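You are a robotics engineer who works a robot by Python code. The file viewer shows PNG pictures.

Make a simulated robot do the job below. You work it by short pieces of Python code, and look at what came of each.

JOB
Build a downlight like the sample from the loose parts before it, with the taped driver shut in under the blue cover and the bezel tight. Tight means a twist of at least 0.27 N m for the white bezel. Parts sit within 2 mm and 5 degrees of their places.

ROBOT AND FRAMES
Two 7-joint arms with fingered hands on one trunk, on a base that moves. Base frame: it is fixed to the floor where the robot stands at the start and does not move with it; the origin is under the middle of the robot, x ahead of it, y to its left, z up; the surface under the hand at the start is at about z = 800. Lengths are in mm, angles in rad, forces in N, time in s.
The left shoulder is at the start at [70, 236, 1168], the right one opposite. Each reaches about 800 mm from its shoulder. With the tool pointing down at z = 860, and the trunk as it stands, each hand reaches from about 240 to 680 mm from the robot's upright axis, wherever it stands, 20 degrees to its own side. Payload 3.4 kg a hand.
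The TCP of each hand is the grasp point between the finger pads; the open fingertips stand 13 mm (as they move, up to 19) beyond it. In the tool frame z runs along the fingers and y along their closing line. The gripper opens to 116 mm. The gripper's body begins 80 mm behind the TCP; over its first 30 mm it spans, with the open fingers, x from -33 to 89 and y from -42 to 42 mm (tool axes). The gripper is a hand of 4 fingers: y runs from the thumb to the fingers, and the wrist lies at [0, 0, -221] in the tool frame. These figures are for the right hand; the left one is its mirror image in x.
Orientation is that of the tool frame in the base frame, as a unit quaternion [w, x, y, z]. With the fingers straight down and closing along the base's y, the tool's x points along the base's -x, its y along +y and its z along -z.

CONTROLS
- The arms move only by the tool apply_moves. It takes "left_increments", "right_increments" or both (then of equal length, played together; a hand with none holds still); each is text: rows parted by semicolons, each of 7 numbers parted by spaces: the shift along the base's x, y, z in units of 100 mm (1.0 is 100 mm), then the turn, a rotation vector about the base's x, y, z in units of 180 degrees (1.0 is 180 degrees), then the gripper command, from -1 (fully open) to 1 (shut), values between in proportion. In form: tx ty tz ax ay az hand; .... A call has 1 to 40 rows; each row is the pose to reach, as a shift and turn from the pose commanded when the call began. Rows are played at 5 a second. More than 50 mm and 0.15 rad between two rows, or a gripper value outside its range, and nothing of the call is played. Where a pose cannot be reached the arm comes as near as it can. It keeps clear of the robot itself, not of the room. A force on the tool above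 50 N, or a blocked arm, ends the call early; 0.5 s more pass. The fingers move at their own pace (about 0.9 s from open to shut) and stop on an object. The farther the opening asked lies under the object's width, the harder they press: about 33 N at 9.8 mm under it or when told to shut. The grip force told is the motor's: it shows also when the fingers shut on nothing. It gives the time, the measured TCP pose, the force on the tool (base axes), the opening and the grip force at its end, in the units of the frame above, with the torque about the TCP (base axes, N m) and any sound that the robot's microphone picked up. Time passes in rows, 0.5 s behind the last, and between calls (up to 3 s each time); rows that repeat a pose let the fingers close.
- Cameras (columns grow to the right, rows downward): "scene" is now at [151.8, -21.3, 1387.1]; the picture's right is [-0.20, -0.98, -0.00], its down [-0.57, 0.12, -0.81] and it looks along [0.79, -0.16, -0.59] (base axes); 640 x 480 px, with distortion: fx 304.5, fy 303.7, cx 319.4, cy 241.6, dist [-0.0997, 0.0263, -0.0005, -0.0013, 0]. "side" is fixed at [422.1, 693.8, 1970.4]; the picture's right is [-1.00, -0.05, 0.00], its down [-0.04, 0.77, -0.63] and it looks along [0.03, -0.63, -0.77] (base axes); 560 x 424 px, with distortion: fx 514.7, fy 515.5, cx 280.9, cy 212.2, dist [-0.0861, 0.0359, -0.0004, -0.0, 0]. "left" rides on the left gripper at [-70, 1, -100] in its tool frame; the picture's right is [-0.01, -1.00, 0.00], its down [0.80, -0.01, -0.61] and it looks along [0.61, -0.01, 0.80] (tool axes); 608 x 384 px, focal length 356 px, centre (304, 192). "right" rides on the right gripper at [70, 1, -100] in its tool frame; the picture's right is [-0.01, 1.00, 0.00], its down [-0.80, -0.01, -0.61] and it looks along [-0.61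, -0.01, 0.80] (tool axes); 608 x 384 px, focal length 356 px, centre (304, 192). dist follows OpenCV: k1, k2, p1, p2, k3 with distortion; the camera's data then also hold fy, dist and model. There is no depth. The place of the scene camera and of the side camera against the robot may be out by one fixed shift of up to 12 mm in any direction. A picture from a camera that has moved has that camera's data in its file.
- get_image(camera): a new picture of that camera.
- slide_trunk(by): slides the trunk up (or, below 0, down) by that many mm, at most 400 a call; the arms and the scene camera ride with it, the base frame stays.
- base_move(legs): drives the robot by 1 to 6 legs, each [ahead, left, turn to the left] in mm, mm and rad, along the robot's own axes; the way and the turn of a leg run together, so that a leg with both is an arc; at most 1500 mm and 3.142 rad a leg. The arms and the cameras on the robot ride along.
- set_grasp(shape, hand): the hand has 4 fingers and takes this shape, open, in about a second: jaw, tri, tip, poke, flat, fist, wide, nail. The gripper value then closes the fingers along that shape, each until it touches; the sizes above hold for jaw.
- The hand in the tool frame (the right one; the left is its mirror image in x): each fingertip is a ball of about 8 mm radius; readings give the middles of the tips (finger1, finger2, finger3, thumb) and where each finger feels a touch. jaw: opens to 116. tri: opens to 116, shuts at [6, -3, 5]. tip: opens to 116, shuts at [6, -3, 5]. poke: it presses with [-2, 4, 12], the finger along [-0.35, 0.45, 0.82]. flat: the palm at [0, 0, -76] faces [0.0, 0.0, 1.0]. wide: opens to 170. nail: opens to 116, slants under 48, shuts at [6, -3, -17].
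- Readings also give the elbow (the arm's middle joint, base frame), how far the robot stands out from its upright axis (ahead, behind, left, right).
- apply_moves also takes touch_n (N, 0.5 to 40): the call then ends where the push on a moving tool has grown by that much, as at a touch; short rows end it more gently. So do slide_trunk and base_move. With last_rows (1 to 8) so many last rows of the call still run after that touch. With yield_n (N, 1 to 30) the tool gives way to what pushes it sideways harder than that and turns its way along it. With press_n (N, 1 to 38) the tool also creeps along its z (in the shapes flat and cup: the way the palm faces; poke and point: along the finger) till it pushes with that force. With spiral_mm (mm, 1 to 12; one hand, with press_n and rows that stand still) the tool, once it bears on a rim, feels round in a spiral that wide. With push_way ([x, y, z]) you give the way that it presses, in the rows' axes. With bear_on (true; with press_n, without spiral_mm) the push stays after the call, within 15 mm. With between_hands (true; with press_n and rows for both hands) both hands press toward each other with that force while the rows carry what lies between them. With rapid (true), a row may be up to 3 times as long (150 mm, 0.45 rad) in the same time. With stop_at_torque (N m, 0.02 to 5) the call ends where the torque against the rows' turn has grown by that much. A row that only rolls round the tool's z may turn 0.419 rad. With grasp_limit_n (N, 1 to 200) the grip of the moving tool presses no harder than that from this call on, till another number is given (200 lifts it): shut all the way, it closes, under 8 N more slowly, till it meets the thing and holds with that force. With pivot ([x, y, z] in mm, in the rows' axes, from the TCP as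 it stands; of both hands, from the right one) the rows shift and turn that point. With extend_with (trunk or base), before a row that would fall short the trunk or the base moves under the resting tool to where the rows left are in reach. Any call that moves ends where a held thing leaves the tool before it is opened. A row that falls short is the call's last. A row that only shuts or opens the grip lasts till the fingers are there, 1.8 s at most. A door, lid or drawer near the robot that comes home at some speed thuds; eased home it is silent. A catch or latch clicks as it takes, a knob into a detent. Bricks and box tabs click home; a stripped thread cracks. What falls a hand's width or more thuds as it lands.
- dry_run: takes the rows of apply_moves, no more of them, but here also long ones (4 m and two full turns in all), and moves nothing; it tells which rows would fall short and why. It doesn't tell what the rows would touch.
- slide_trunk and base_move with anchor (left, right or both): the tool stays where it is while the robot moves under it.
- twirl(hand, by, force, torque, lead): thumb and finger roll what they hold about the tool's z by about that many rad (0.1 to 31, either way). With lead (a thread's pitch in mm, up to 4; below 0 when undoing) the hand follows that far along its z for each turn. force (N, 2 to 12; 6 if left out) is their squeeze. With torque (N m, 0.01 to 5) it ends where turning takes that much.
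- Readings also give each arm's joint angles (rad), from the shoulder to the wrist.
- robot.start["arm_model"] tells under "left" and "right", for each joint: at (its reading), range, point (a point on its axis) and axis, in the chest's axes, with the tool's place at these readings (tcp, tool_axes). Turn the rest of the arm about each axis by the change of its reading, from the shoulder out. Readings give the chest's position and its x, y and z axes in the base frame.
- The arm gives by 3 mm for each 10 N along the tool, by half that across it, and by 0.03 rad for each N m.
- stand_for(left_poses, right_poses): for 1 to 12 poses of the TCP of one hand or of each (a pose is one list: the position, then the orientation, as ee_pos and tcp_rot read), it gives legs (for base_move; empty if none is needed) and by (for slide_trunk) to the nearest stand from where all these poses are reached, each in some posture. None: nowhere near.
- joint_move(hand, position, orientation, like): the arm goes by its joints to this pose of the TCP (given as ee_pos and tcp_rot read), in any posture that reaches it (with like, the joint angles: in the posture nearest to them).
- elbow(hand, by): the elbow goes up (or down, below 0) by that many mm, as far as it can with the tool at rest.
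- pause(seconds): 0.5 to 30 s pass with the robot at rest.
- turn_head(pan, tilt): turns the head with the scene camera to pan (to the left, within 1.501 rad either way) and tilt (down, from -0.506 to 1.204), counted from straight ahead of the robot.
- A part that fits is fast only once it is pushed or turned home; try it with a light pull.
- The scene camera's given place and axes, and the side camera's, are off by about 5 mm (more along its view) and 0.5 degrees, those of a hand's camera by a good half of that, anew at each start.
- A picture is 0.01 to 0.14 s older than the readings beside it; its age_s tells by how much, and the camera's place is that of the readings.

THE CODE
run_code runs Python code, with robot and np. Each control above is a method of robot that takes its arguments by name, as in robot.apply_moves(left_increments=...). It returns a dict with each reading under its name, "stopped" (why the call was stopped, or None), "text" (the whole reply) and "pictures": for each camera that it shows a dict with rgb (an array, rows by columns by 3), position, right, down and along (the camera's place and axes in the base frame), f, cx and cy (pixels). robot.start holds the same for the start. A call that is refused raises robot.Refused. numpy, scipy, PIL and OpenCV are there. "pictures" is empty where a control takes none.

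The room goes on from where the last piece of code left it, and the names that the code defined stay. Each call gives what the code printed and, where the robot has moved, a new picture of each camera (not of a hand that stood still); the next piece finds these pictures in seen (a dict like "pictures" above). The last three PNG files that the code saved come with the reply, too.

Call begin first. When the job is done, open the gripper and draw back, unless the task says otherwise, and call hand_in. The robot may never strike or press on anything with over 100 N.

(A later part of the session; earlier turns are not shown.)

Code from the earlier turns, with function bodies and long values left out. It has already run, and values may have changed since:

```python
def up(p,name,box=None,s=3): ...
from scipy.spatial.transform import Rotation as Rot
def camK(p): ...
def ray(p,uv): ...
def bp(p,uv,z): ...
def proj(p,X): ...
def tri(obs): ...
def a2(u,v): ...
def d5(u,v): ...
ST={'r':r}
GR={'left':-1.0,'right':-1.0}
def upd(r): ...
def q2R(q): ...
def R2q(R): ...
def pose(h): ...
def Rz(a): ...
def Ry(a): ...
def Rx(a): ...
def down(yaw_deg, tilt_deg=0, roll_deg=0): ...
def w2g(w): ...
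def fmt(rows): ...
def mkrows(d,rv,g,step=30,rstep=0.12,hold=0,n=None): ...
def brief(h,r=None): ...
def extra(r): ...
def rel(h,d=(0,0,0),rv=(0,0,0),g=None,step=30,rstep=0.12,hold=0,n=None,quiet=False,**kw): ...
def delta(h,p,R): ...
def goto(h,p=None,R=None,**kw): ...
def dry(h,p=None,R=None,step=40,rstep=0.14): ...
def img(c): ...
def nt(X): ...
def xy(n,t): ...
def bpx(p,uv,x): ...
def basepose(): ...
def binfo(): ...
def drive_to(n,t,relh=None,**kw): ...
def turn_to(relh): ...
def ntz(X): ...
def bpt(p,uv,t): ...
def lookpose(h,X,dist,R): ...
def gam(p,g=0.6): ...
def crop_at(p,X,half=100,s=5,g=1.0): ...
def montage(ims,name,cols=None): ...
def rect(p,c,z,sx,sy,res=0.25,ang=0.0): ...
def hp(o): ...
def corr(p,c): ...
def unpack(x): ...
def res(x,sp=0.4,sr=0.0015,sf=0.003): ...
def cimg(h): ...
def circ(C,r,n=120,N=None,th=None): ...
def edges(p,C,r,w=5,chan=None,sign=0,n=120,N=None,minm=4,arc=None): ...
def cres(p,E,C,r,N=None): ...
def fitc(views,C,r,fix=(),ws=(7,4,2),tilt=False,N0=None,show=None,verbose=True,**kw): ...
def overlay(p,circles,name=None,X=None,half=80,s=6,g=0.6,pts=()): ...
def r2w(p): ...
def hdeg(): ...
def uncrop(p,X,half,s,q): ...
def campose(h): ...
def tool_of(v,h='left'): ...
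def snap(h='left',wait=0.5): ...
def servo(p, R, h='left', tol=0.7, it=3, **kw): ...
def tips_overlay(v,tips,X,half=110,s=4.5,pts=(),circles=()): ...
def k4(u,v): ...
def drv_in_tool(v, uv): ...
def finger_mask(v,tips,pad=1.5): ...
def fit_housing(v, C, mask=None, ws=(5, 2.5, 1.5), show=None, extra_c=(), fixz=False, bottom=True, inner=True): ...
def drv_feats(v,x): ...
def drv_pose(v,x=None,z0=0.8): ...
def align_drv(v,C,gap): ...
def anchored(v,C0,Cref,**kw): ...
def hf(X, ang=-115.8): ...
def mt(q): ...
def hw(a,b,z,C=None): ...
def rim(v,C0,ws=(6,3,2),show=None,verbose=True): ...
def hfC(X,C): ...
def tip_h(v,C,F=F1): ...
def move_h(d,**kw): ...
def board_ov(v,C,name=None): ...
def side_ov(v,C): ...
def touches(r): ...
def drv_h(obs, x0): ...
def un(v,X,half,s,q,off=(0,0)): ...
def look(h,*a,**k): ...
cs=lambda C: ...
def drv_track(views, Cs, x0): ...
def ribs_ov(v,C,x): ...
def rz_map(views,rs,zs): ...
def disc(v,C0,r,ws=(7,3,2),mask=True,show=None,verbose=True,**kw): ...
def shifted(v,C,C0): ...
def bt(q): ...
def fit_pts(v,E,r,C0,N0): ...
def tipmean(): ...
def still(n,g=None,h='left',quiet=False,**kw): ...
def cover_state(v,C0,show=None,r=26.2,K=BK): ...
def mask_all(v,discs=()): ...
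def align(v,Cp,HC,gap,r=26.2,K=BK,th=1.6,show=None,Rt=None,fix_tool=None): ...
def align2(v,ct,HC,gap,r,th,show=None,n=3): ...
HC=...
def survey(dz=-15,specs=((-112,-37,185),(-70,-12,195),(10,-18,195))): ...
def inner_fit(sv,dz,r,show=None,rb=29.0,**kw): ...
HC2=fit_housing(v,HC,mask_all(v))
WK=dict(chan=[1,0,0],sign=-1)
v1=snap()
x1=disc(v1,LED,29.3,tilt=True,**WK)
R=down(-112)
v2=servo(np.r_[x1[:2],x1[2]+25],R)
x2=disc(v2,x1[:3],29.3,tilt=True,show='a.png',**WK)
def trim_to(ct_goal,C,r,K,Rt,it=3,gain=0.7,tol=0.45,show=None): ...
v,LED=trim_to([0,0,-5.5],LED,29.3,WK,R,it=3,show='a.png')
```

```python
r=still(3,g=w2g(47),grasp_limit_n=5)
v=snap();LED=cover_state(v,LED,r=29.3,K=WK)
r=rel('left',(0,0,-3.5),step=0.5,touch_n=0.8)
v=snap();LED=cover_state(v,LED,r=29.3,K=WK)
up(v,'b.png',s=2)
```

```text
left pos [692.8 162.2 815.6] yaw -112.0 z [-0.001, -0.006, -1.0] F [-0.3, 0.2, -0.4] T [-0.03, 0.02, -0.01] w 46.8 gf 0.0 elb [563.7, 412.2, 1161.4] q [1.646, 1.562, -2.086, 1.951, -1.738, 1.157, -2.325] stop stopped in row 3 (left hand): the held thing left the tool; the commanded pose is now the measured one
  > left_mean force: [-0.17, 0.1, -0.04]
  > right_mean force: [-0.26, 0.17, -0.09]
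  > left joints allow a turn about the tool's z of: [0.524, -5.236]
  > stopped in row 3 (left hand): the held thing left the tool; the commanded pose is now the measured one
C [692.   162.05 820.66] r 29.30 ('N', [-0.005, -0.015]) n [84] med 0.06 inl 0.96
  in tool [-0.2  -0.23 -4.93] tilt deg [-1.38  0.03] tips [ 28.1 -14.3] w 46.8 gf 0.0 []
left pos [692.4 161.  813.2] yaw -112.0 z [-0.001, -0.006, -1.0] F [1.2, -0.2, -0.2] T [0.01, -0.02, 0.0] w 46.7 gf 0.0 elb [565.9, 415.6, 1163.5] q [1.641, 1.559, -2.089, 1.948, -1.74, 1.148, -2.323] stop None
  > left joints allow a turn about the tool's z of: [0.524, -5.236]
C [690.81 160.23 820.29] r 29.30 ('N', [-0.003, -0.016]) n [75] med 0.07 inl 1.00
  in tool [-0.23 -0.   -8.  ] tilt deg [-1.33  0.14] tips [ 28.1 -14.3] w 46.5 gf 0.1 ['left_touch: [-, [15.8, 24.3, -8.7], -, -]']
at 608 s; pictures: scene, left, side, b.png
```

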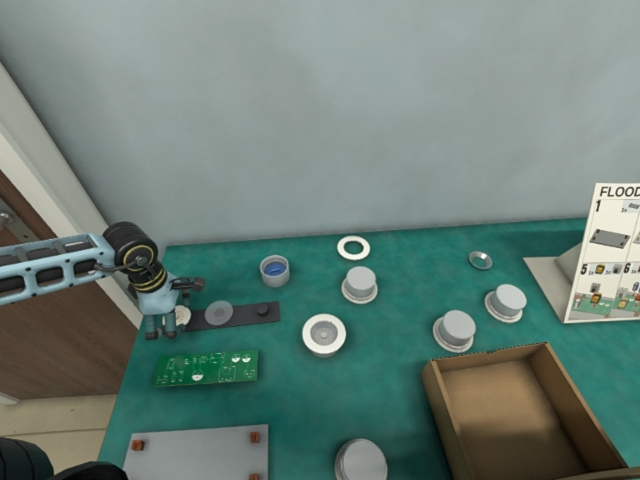

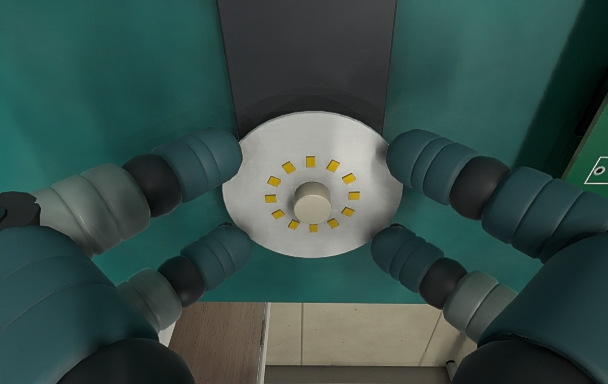

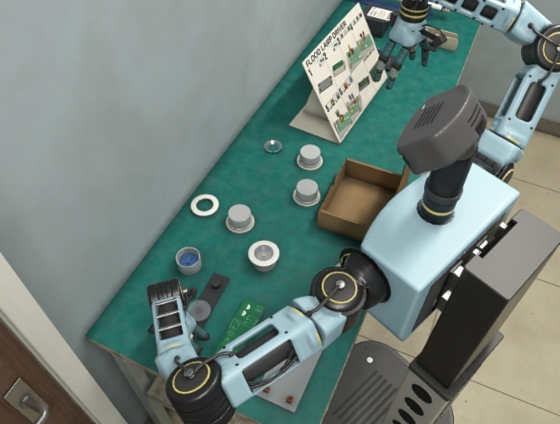

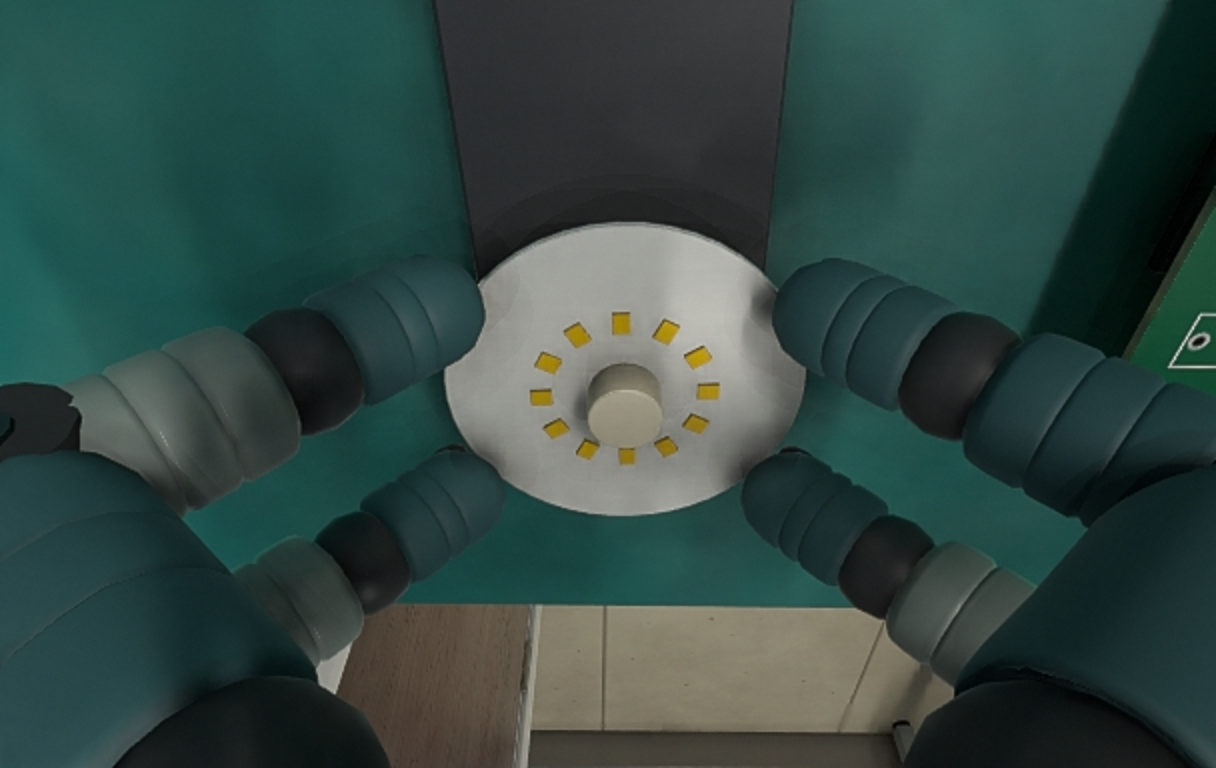

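```python
for w in (43,39):
    r=still(5,g=w2g(w),grasp_limit_n=5,press_n=2)
    v=snap();LED=cover_state(v,LED,r=29.3,K=WK)
up(v,'b.png',s=2)
```

```text
left pos [692.2 161.1 812.3] yaw -112.0 z [-0.001, -0.006, -1.0] F [0.3, -0.5, 1.3] T [0.0, 0.02, -0.01] w 41.2 gf 0.4 elb [565.9, 415.6, 1163.5] q [1.639, 1.557, -2.089, 1.946, -1.742, 1.147, -2.323] stop None
  > left_mean force: [0.15, -0.13, 1.12]
  > left_touch: [-, [17.3, 22.2, -9.8], -, [-15.6, -24.4, -8.3]]
  > right_mean force: [-0.05, 0.09, -0.24]
  > left joints allow a turn about the tool's z of: [0.524, -5.236]
C [690.61 160.24 820.33] r 29.30 ('N', [-0.009, -0.014]) n [68] med 0.09 inl 0.94
  in tool [-0.37 -0.1  -8.36] tilt deg [-1.36 -0.29] tips [ 26.  -15.4] w 41.5 gf 0.9 ['left_touch: [-, [17.1, 25.4, -8.9], -, [-16.7, -24.2, -7.1]]']
left pos [692.8 161.  810.4] yaw -112.0 z [-0.001, -0.006, -1.0] F [0.6, 0.4, 1.2] T [-0.01, 0.01, 0.0] w 35.0 gf 0.9 elb [565.3, 407.5, 1163.8] q [1.634, 1.552, -2.091, 1.941, -1.742, 1.14, -2.321] stop None
  > left_mean force: [-0.13, 0.04, 0.97]
  > left_touch: [[-15.8, 24.1, -10.0], [16.1, 24.0, -9.6], [15.8, -24.1, -9.8], [-16.0, -23.2, -9.5]]
  > right_mean force: [-0.05, 0.16, -0.17]
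  > left joints allow a turn about the tool's z of: [0.524, -5.236]
C [690.14 160.22 821.16] r 29.30 ('N', [-0.008, -0.018]) n [63] med 0.07 inl 0.95
  in tool [-0.24  0.03 -9.85] tilt deg [-1.6  -0.12] tips [ 24.5 -16.5] w 38.0 gf 1.1 ['left_touch: [[-17.4, 22.8, -9.2], [15.6, 24.2, -9.5], [16.9, -22.9, -10.1], [-17.3, -23.5, -9.4]]']
at 612 s; pictures: scene, left, side, b.png
```

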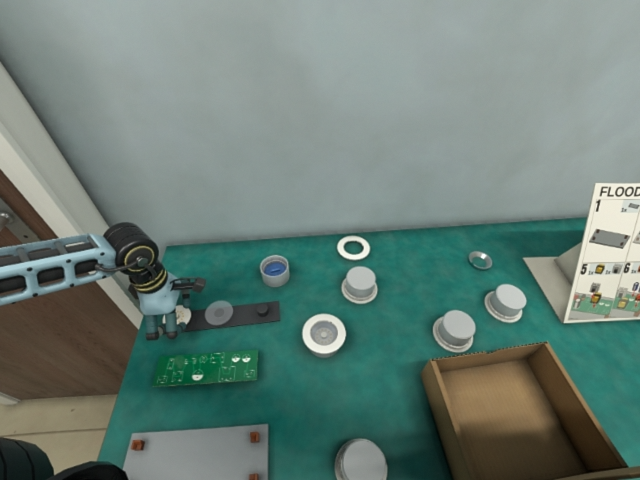

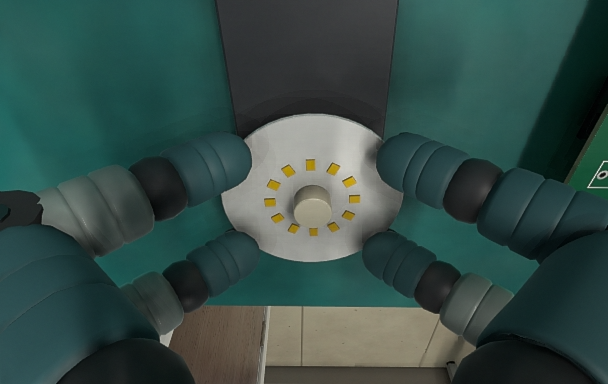

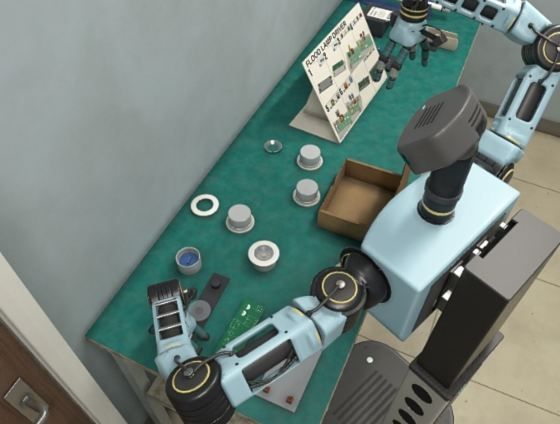

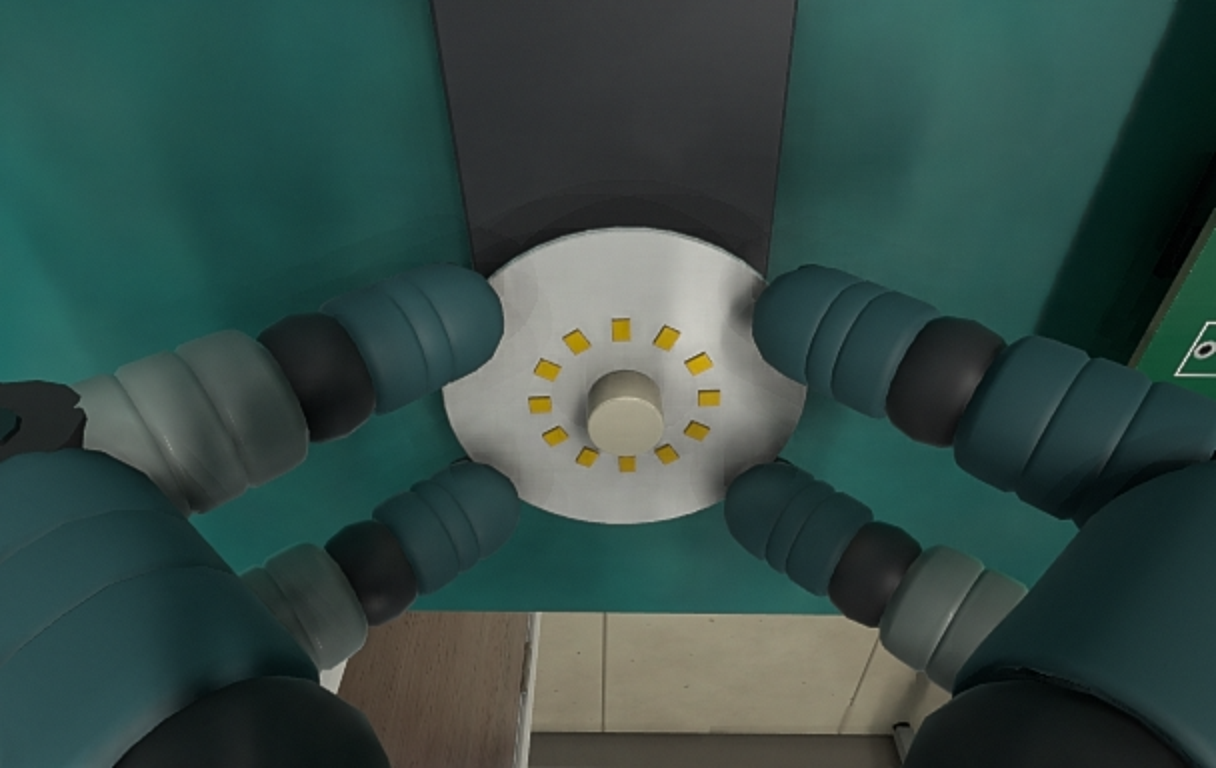

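```python
r=rel('left',(0,0,4),step=1,hold=2)
v=snap();LED=cover_state(v,LED+[0,0,2],r=29.3,K=WK)
up(v,'b.png',s=2)
```

```text
left pos [692.1 162.  815.3] yaw -112.0 z [-0.001, -0.006, -1.0] F [0.6, 0.0, -0.4] T [-0.03, 0.0, 0.01] w 37.8 gf 0.4 elb [564.5, 412.1, 1163.1] q [1.637, 1.56, -2.084, 1.95, -1.74, 1.152, -2.323] stop None
  > left_mean force: [-0.02, -0.42, 0.19]
  > left_touch: [-, [15.7, 25.2, -8.9], -, [-14.6, -25.0, -8.8]]
  > right_mean force: [0.22, -0.22, -0.01]
  > left joints allow a turn about the tool's z of: [0.524, -5.236]
C [690.14 161.41 824.68] r 29.30 ('N', [-0.002, 0.006]) n [64] med 0.07 inl 0.95
  in tool [-0.27 -0.17 -9.81] tilt deg [-0.1  -0.24] tips [ 25.  -16.4] w 37.4 gf 0.8 ['left_touch: [-, [14.8, 24.2, -9.4], -, [-14.8, -24.6, -8.5]]']
at 614 s; pictures: scene, side, b.png
```

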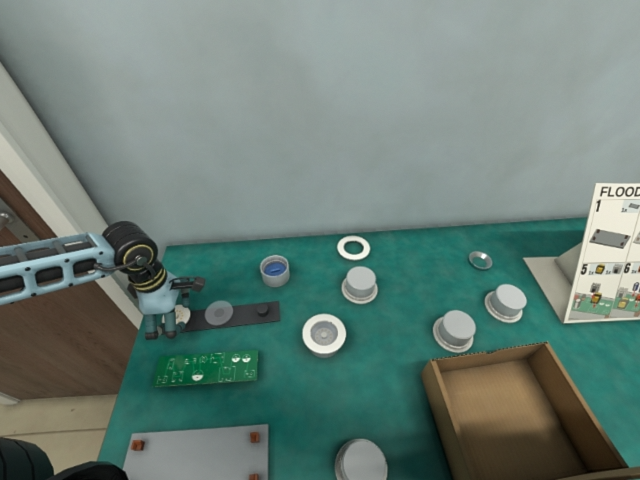

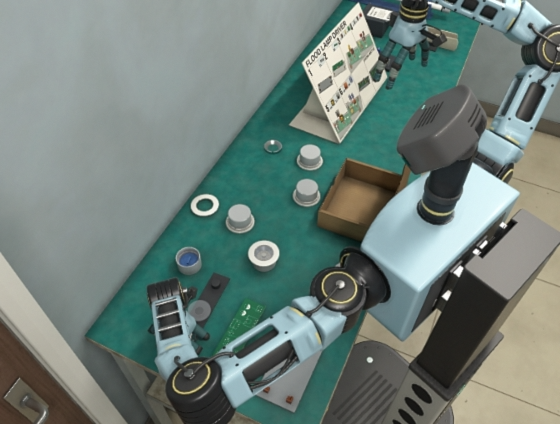

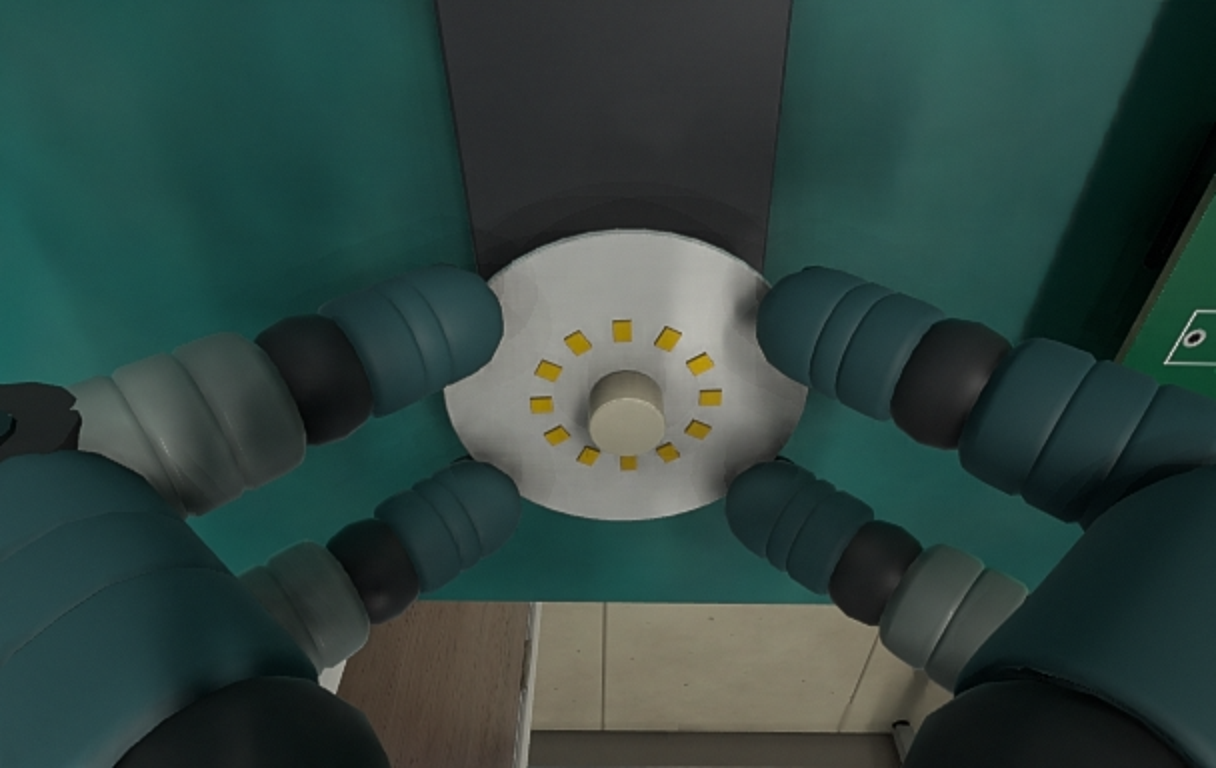

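```python
r=rel('left',(0,0,-2.5),step=1,quiet=True)
r=still(5,g=w2g(35),grasp_limit_n=5)
v=snap();LED=cover_state(v,LED-[0,0,2],r=29.3,K=WK)
r=rel('left',(0,0,6),step=2,hold=2)
v=snap();LED=cover_state(v,LED+[0,0,6],r=29.3,K=WK)
up(v,'b.png',s=2)
```

```text
left pos [692.7 162.2 811.6] yaw -112.0 z [-0.001, -0.006, -1.0] F [1.1, 0.2, 0.6] T [0.02, 0.01, -0.02] w 33.9 gf 0.3 elb [565.5, 408.2, 1163.1] q [1.632, 1.557, -2.087, 1.944, -1.742, 1.143, -2.323] stop None
  > left_mean force: [0.02, 0.09, 0.04]
  > left_touch: [[-16.6, 24.3, -10.1], [13.9, 24.7, -9.7], [16.0, -23.8, -10.1], [-14.3, -25.8, -9.1]]
  > right_mean force: [-0.17, -0.02, -0.08]
  > left joints allow a turn about the tool's z of: [0.524, -5.236]
C [691.11 161.41 821.5 ] r 29.30 ('N', [-0.009, -0.022]) n [63] med 0.07 inl 0.97
  in tool [ -0.31  -0.11 -10.73] tilt deg [-1.79  0.04] tips [ 24.8 -17.1] w 33.9 gf 0.2 ['left_touch: [[-16.2, 24.4, -10.0], [14.9, 25.3, -10.0], [16.2, -23.9, -10.4], [-14.7, -24.8, -9.1]]']
left pos [693.  161.8 819.1] yaw -112.0 z [-0.001, -0.006, -1.0] F [0.4, -0.1, -0.4] T [0.0, 0.02, 0.0] w 34.3 gf 0.6 elb [563.3, 410.3, 1161.9] q [1.641, 1.566, -2.073, 1.951, -1.737, 1.164, -2.328] stop None
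  > left_mean force: [-0.26, -0.04, -0.16]
  > left_touch: [[-16.6, 23.7, -10.8], [14.0, 24.9, -10.2], [16.8, -22.7, -9.5], [-14.4, -24.7, -8.7]]
  > right_mean force: [-0.26, -0.01, 0.37]
  > left joints allow a turn about the tool's z of: [0.524, -5.236]
C [691.98 161.25 828.58] r 29.30 ('N', [-0.013, -0.014]) n [63] med 0.08 inl 0.95
  in tool [ -0.3   -0.16 -10.58] tilt deg [-1.42 -0.38] tips [ 24.8 -17.1] w 34.3 gf 0.4 ['left_touch: [[-16.5, 24.7, -10.3], [14.2, 25.4, -10.0], [17.5, -22.9, -9.2], [-15.1, -25.4, -9.0]]']
at 619 s; pictures: scene, left, side, b.png
```

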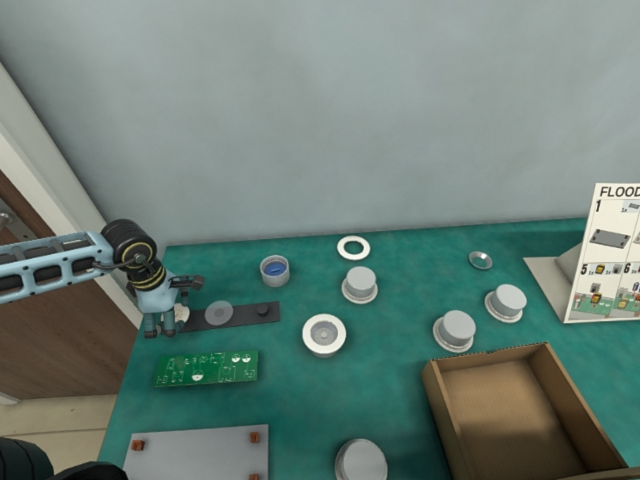

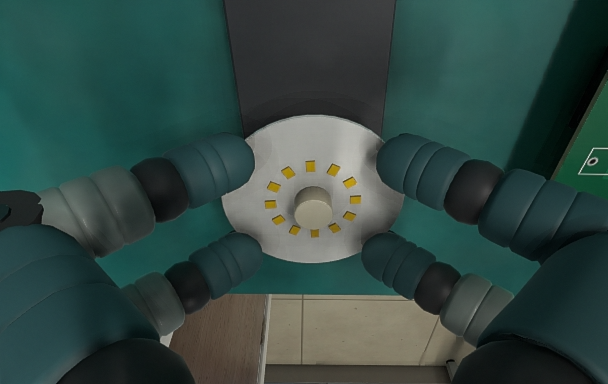

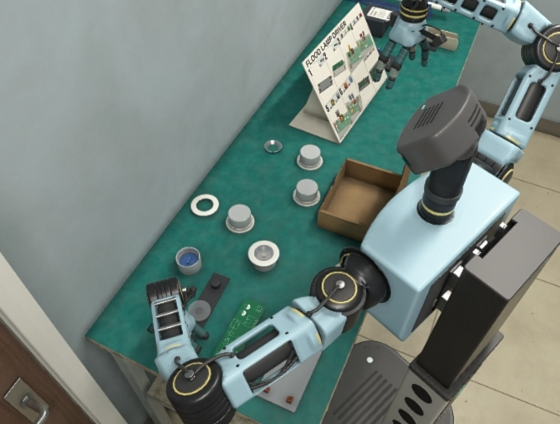

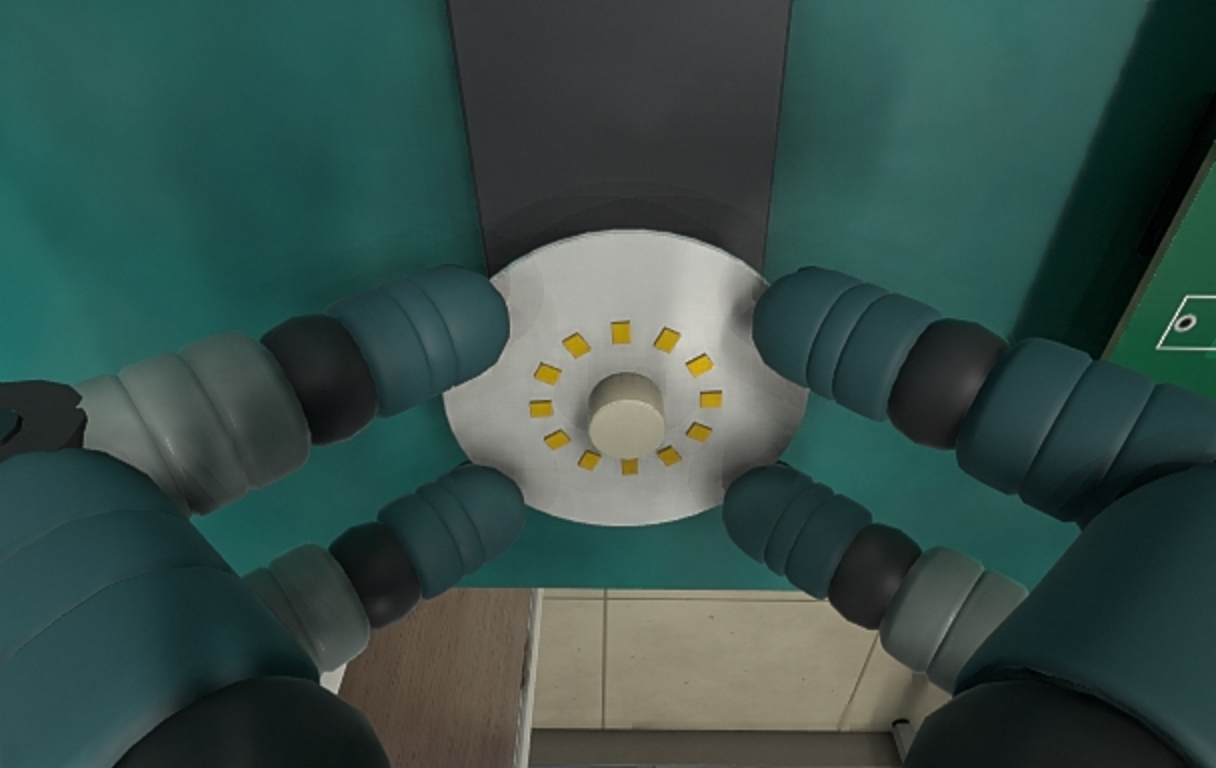

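```python
ctL=v['R'].T@(LED-v['p'])
r=rel('left',(0,0,36),step=6,quiet=True)
tgt=HC+[0,0,22]-R@ctL
r=goto('left',tgt,R,step=10,hold=2)
v=snap()
ctL,HC,d,rv=align(v,ctL,HC,22,r=29.3,K=WK,show='a.png')
up(v,'b.png',s=2)
```

```text
left pos [710.8 -71.6 852.8] yaw -112.0 z [-0.001, 0.002, -1.0] F [-0.4, -0.3, 0.8] T [0.0, 0.0, 0.01] w 34.4 gf 0.7 elb [625.3, 208.4, 1173.1] q [1.588, 0.766, -1.923, 1.384, -1.492, 1.241, -2.145] stop None
  > left_mean force: [0.28, -0.27, -0.44]
  > left_touch: [[-15.7, 24.0, -10.1], [14.1, 25.2, -10.4], [17.5, -22.8, -10.0], [-14.4, -25.2, -9.5]]
  > right_mean force: [0.17, -0.05, 0.11]
  > left joints allow a turn about the tool's z of: [0.698, -5.236]
C [709.85 -71.66 863.12] r 29.30 ('N', [-0.016, -0.023]) n [63] med 0.07 inl 0.87
  in tool [ -0.25  -0.17 -10.56] tilt deg [-1.38 -0.53] tips [ 24.8 -17.1] w 34.4 gf 0.7 ['left_touch: [[-16.0, 23.8, -9.8], [14.3, 25.2, -8.7], [17.2, -23.4, -9.4], [-15.1, -25.5, -9.5]]']
housing [710.92 -69.48 839.79] [0, 60, 49] med 0.22 inl 0.78
  move needed (tool axes) [2.42 0.18 1.35] rv [-0.25 -0.06 -0.  ]
at 627 s; pictures: scene, left, side, a.png, b.png
```

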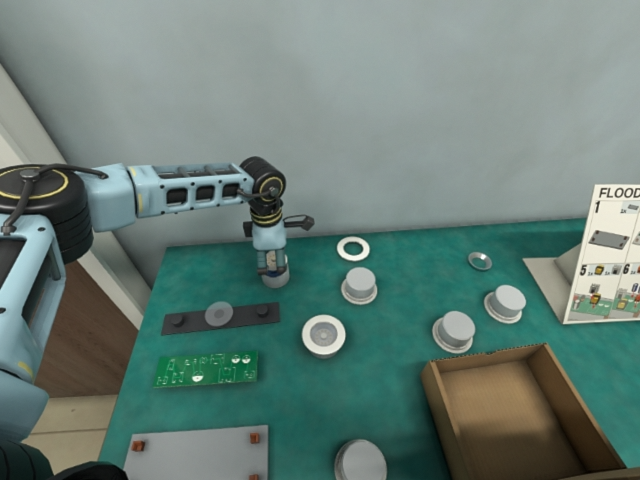

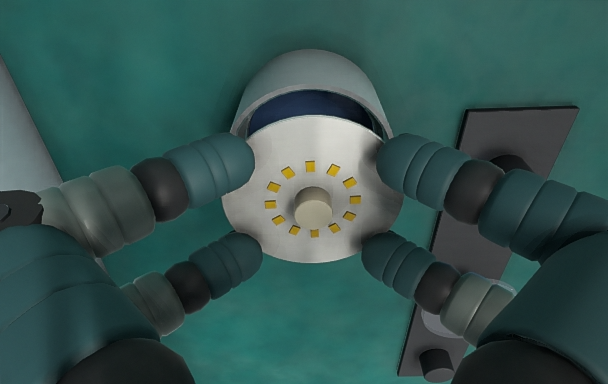

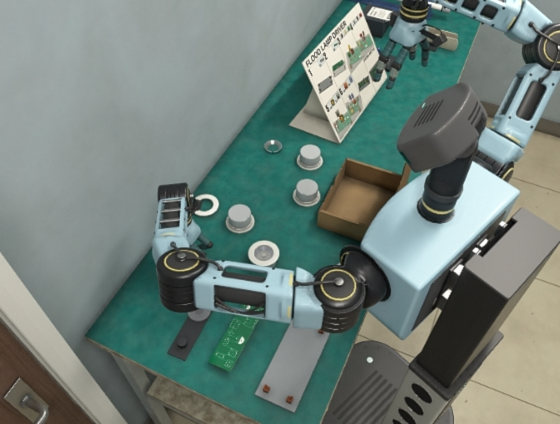

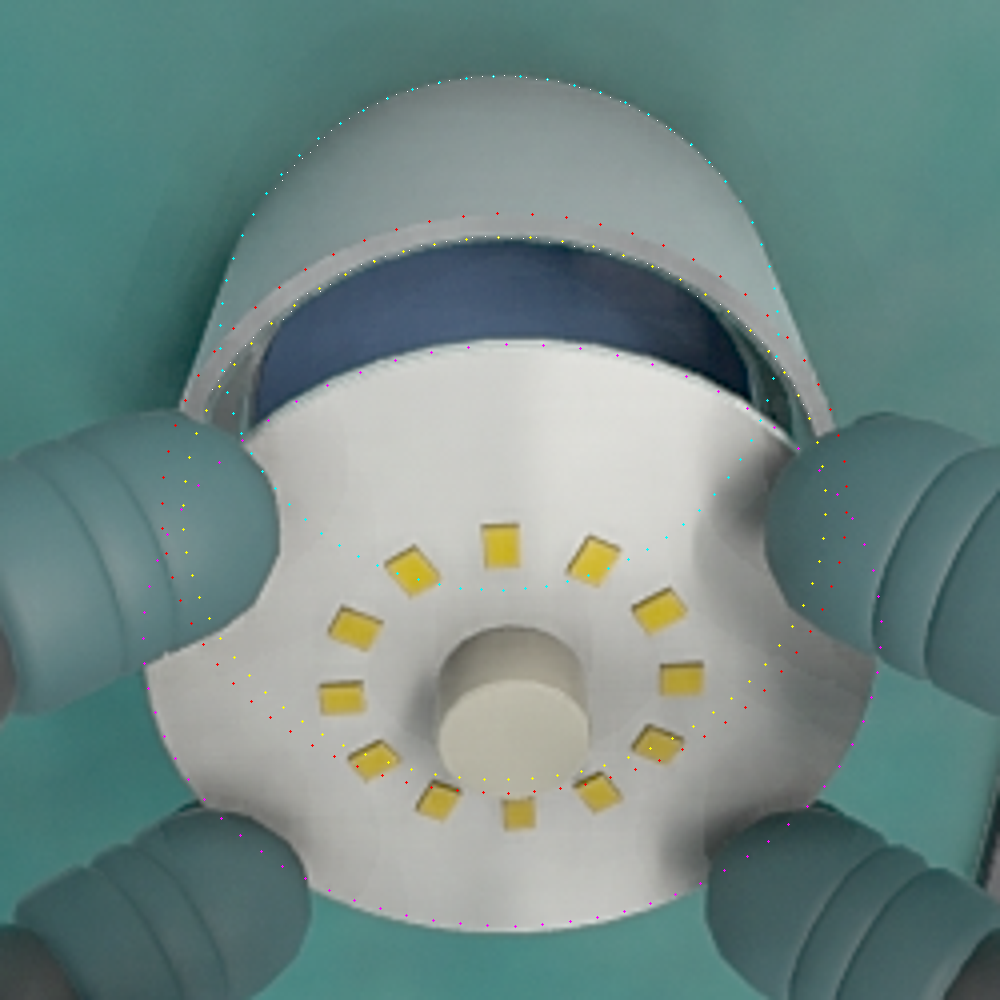

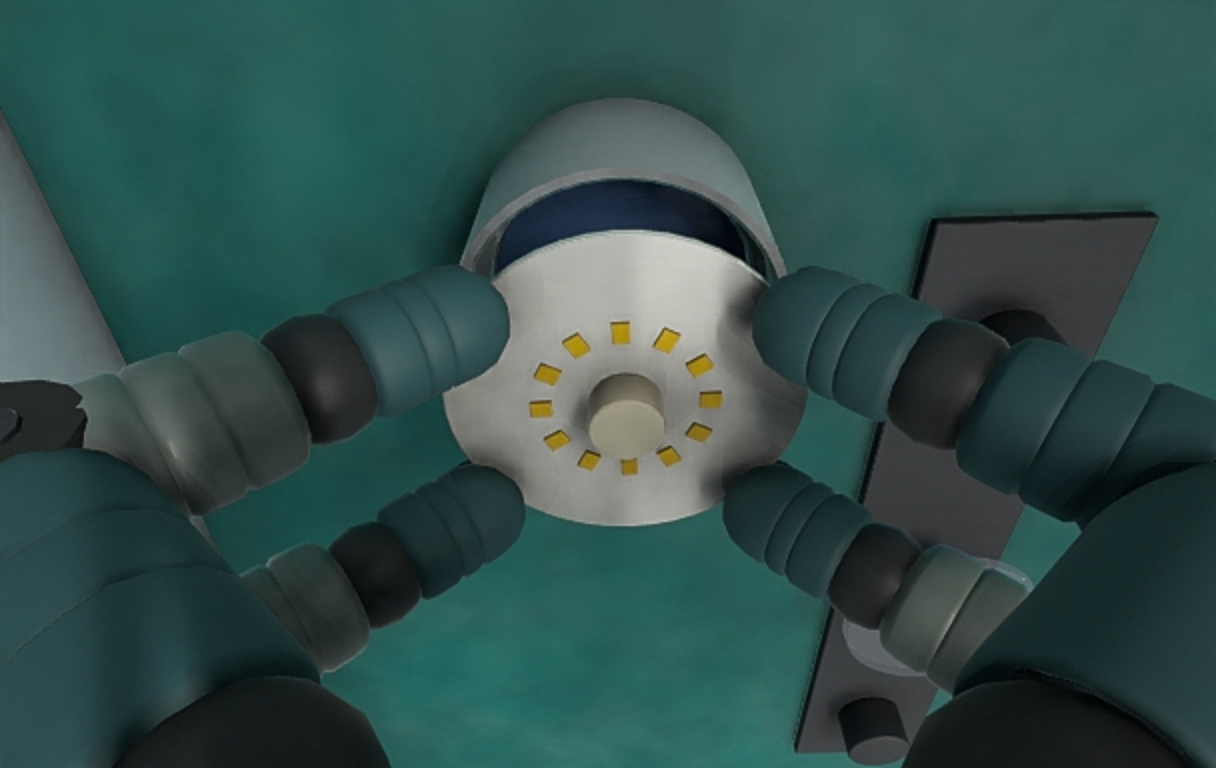

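```python
HC[2]=840.7
Cp=v['p']+v['R']@ctL
C=fit_housing(v,HC,mask_all(v,[(Cp,29.3,1.6)]),fixz=True,ws=(4,2,1.5))
d=C+[0,0,7]-Cp;print(v['R'].T@d)
r=rel('left',d,rv*0.5,step=4,hold=2,quiet=True)
v=snap();Cp=v['p']+v['R']@ctL
M=mask_all(v,[(Cp,29.3,1.6)])
for fz in (True,False):
    C=fit_housing(v,HC,M,fixz=fz,ws=(4,2,1.5),show='a.png' if fz else None,extra_c=[(Cp,29.3)]);print(v['R'].T@(C-Cp))
up(v,'b.png',box=(200,30,420,200),s=6)
```

```text
housing [710.89 -69.77 840.7 ] [0, 60, 49] med 0.25 inl 0.84
[ 2.08  0.29 15.43]
housing [711.24 -69.41 840.7 ] [0, 47, 50] med 0.14 inl 0.86
[ 0.42 -0.66  8.3 ]
housing [711.22 -69.52 840.99] [0, 45, 50] med 0.13 inl 0.88
[ 0.32 -0.63  8.01]
at 629 s; pictures: scene, left, side, a.png, b.png
```

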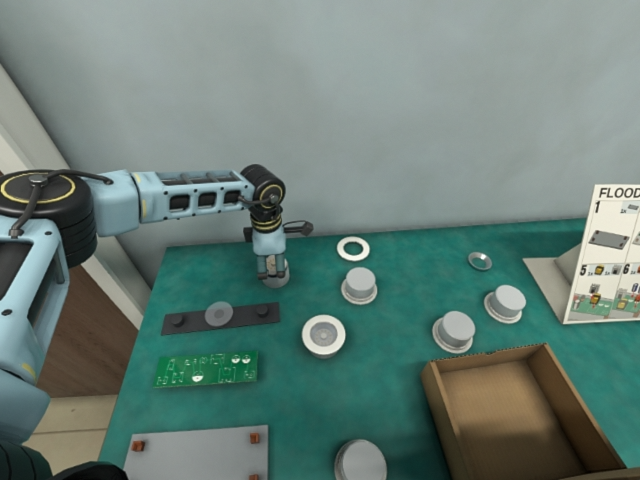

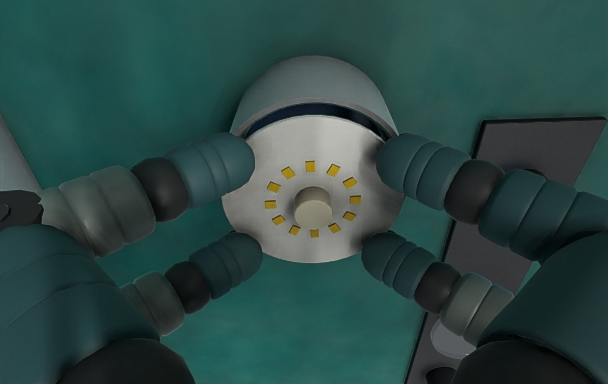

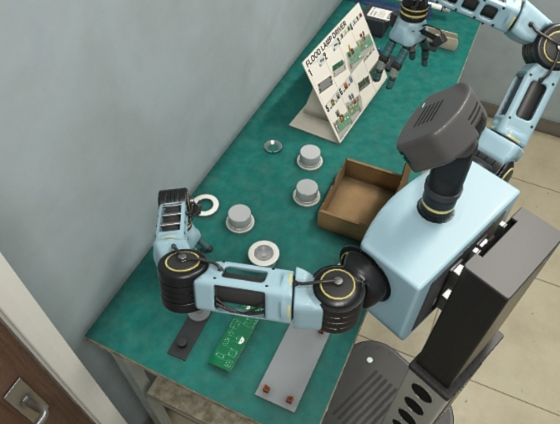

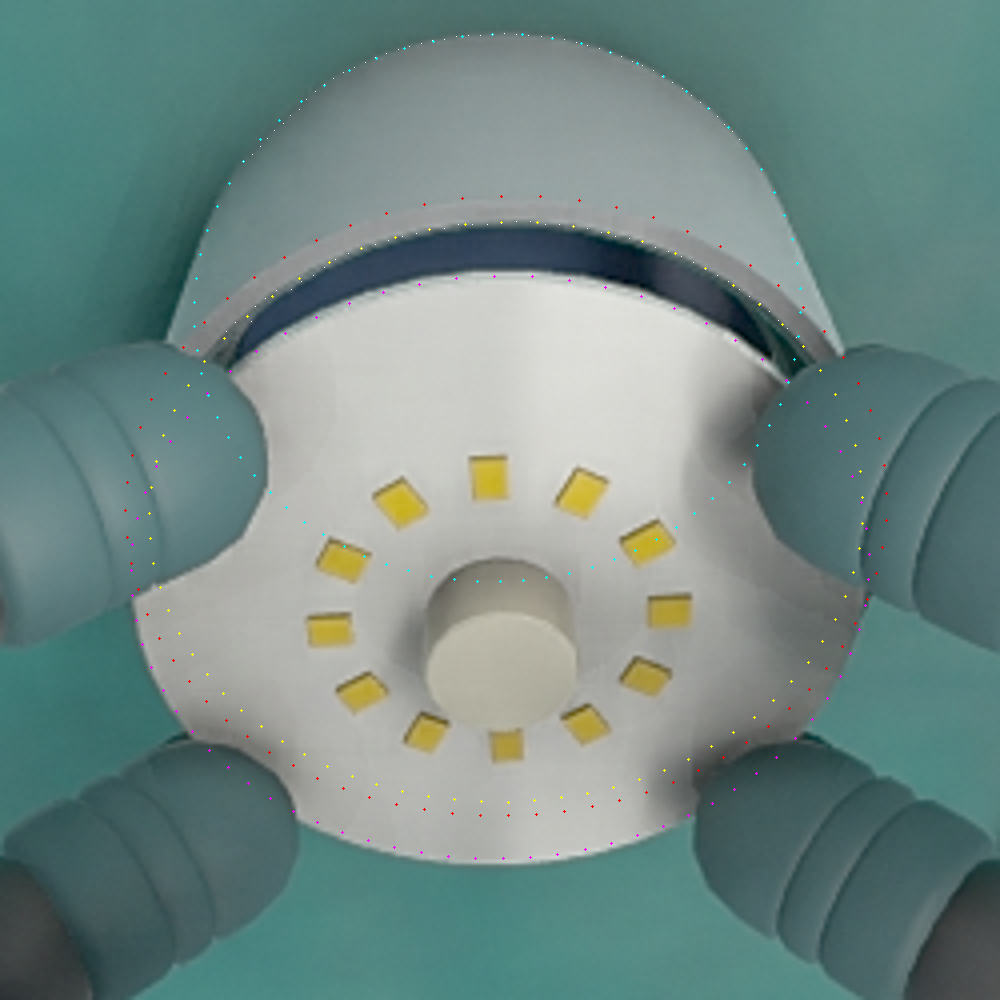

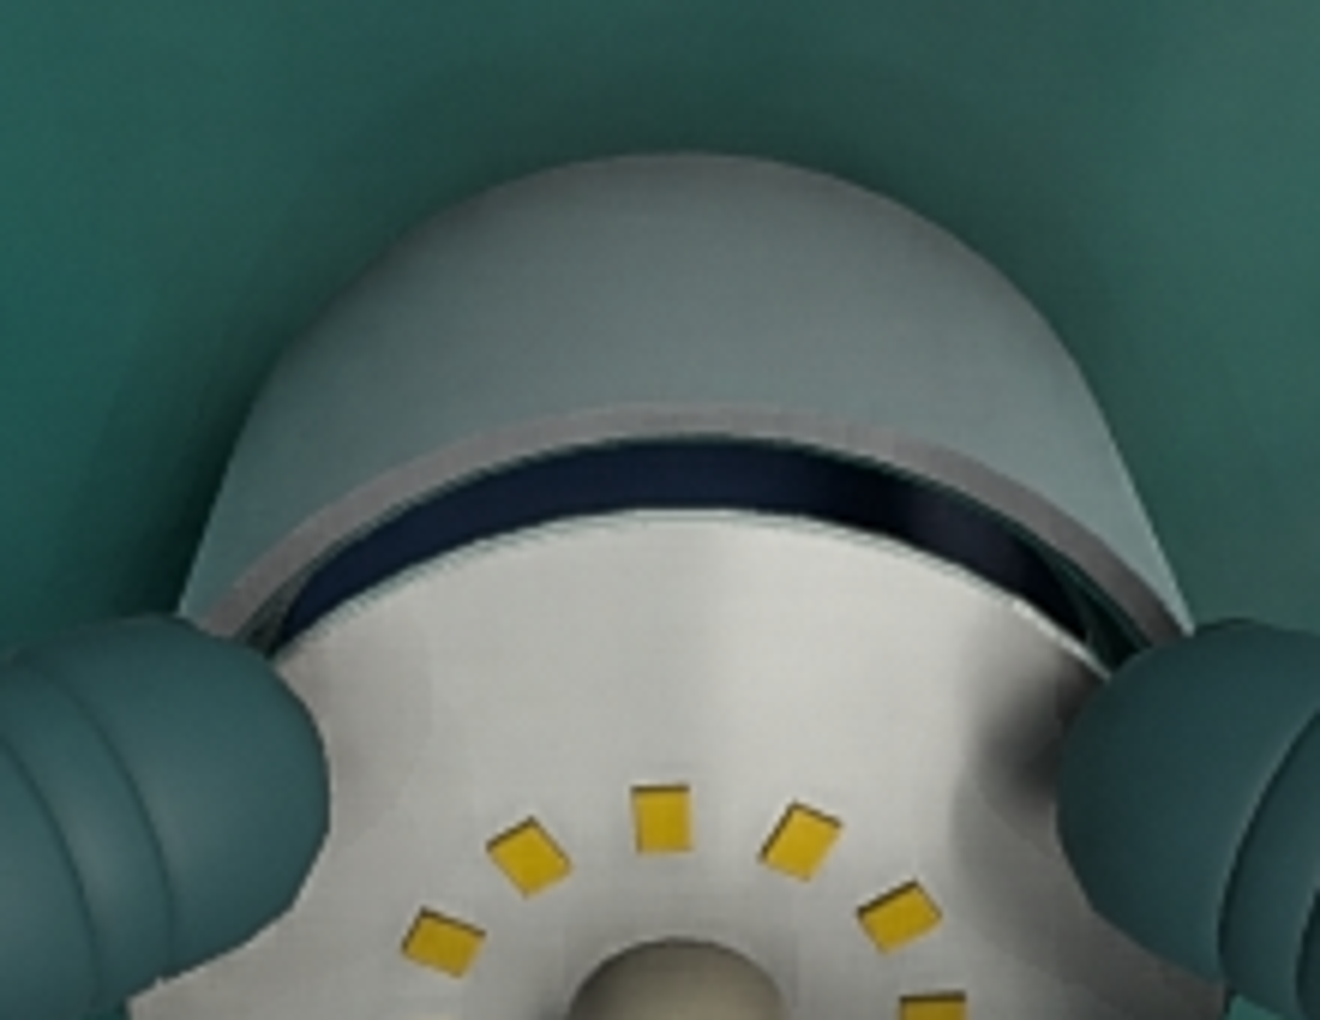

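```python
def chk(ct,r_,th,show=None):
    global HC
    v=snap();Cp=v['p']+v['R']@ct
    M=mask_all(v,[(Cp,r_,th)]);o=[]
    for fz in (True,False):
        C=fit_housing(v,HC,M,fixz=fz,ws=(3,2,1.5),show=show if not fz else None,extra_c=[(Cp,r_)]);o.append(v['R'].T@(C-Cp))
    print('  housing minus part (tool):',o,'tilt',v['R'][:,2],ST['r']['left_wrist_force'])
    return v,o
r=rel('left',v['R']@np.array([0.3,-0.6,3.0]),step=1.5,hold=2,quiet=True)
v,o=chk(ctL,29.3,1.6)
r=rel('left',(0,0,-4),step=0.5,touch_n=1.0)
v,o=chk(ctL,29.3,1.6,'a.png')
up(v,'b.png',box=(200,30,420,200),s=6)
```

```text
housing [709.95 -70.73 840.7 ] [3, 44, 49] med 0.14 inl 0.91
housing [709.98 -70.54 840.17] [2, 45, 49] med 0.10 inl 0.91
  housing minus part (tool): [array([-0.31,  0.43,  4.23]), array([-0.12,  0.37,  4.76])] tilt [-0.  0. -1.] [-0.7, 1.1, -0.1]
left pos [710.6 -70.1 833.5] yaw -111.9 z [-0.002, 0.003, -1.0] F [0.7, 0.0, -1.2] T [-0.03, 0.01, 0.0] w 34.3 gf 0.7 elb [626.8, 205.3, 1164.9] q [1.548, 0.757, -1.93, 1.361, -1.508, 1.203, -2.152] stop stopped in row 6 (left hand): the force on the tool changed by as much as was asked; the commanded pose now lies on the row's line, as far along as the tool got
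  > left_touch: [[-16.2, 23.9, -10.0], [14.0, 24.5, -9.5], [16.9, -23.0, -9.8], [-15.8, -24.7, -9.1]]
  > left joints allow a turn about the tool's z of: [0.698, -5.061]
  > stopped in row 6 (left hand): the force on the tool changed by as much as was asked; the commanded pose now lies on the row's line, as far along as the tool got
housing [710.43 -69.92 840.7 ] [11, 42, 49] med 0.24 inl 0.91
housing [710.5  -69.86 840.47] [11, 42, 49] med 0.20 inl 0.91
  housing minus part (tool): [array([-0.64,  0.89,  2.38]), array([-0.55,  0.94,  2.61])] tilt [-0.  0. -1.] [0.7, 0.5, 0.5]
at 632 s; pictures: scene, left, side, a.png, b.png
```

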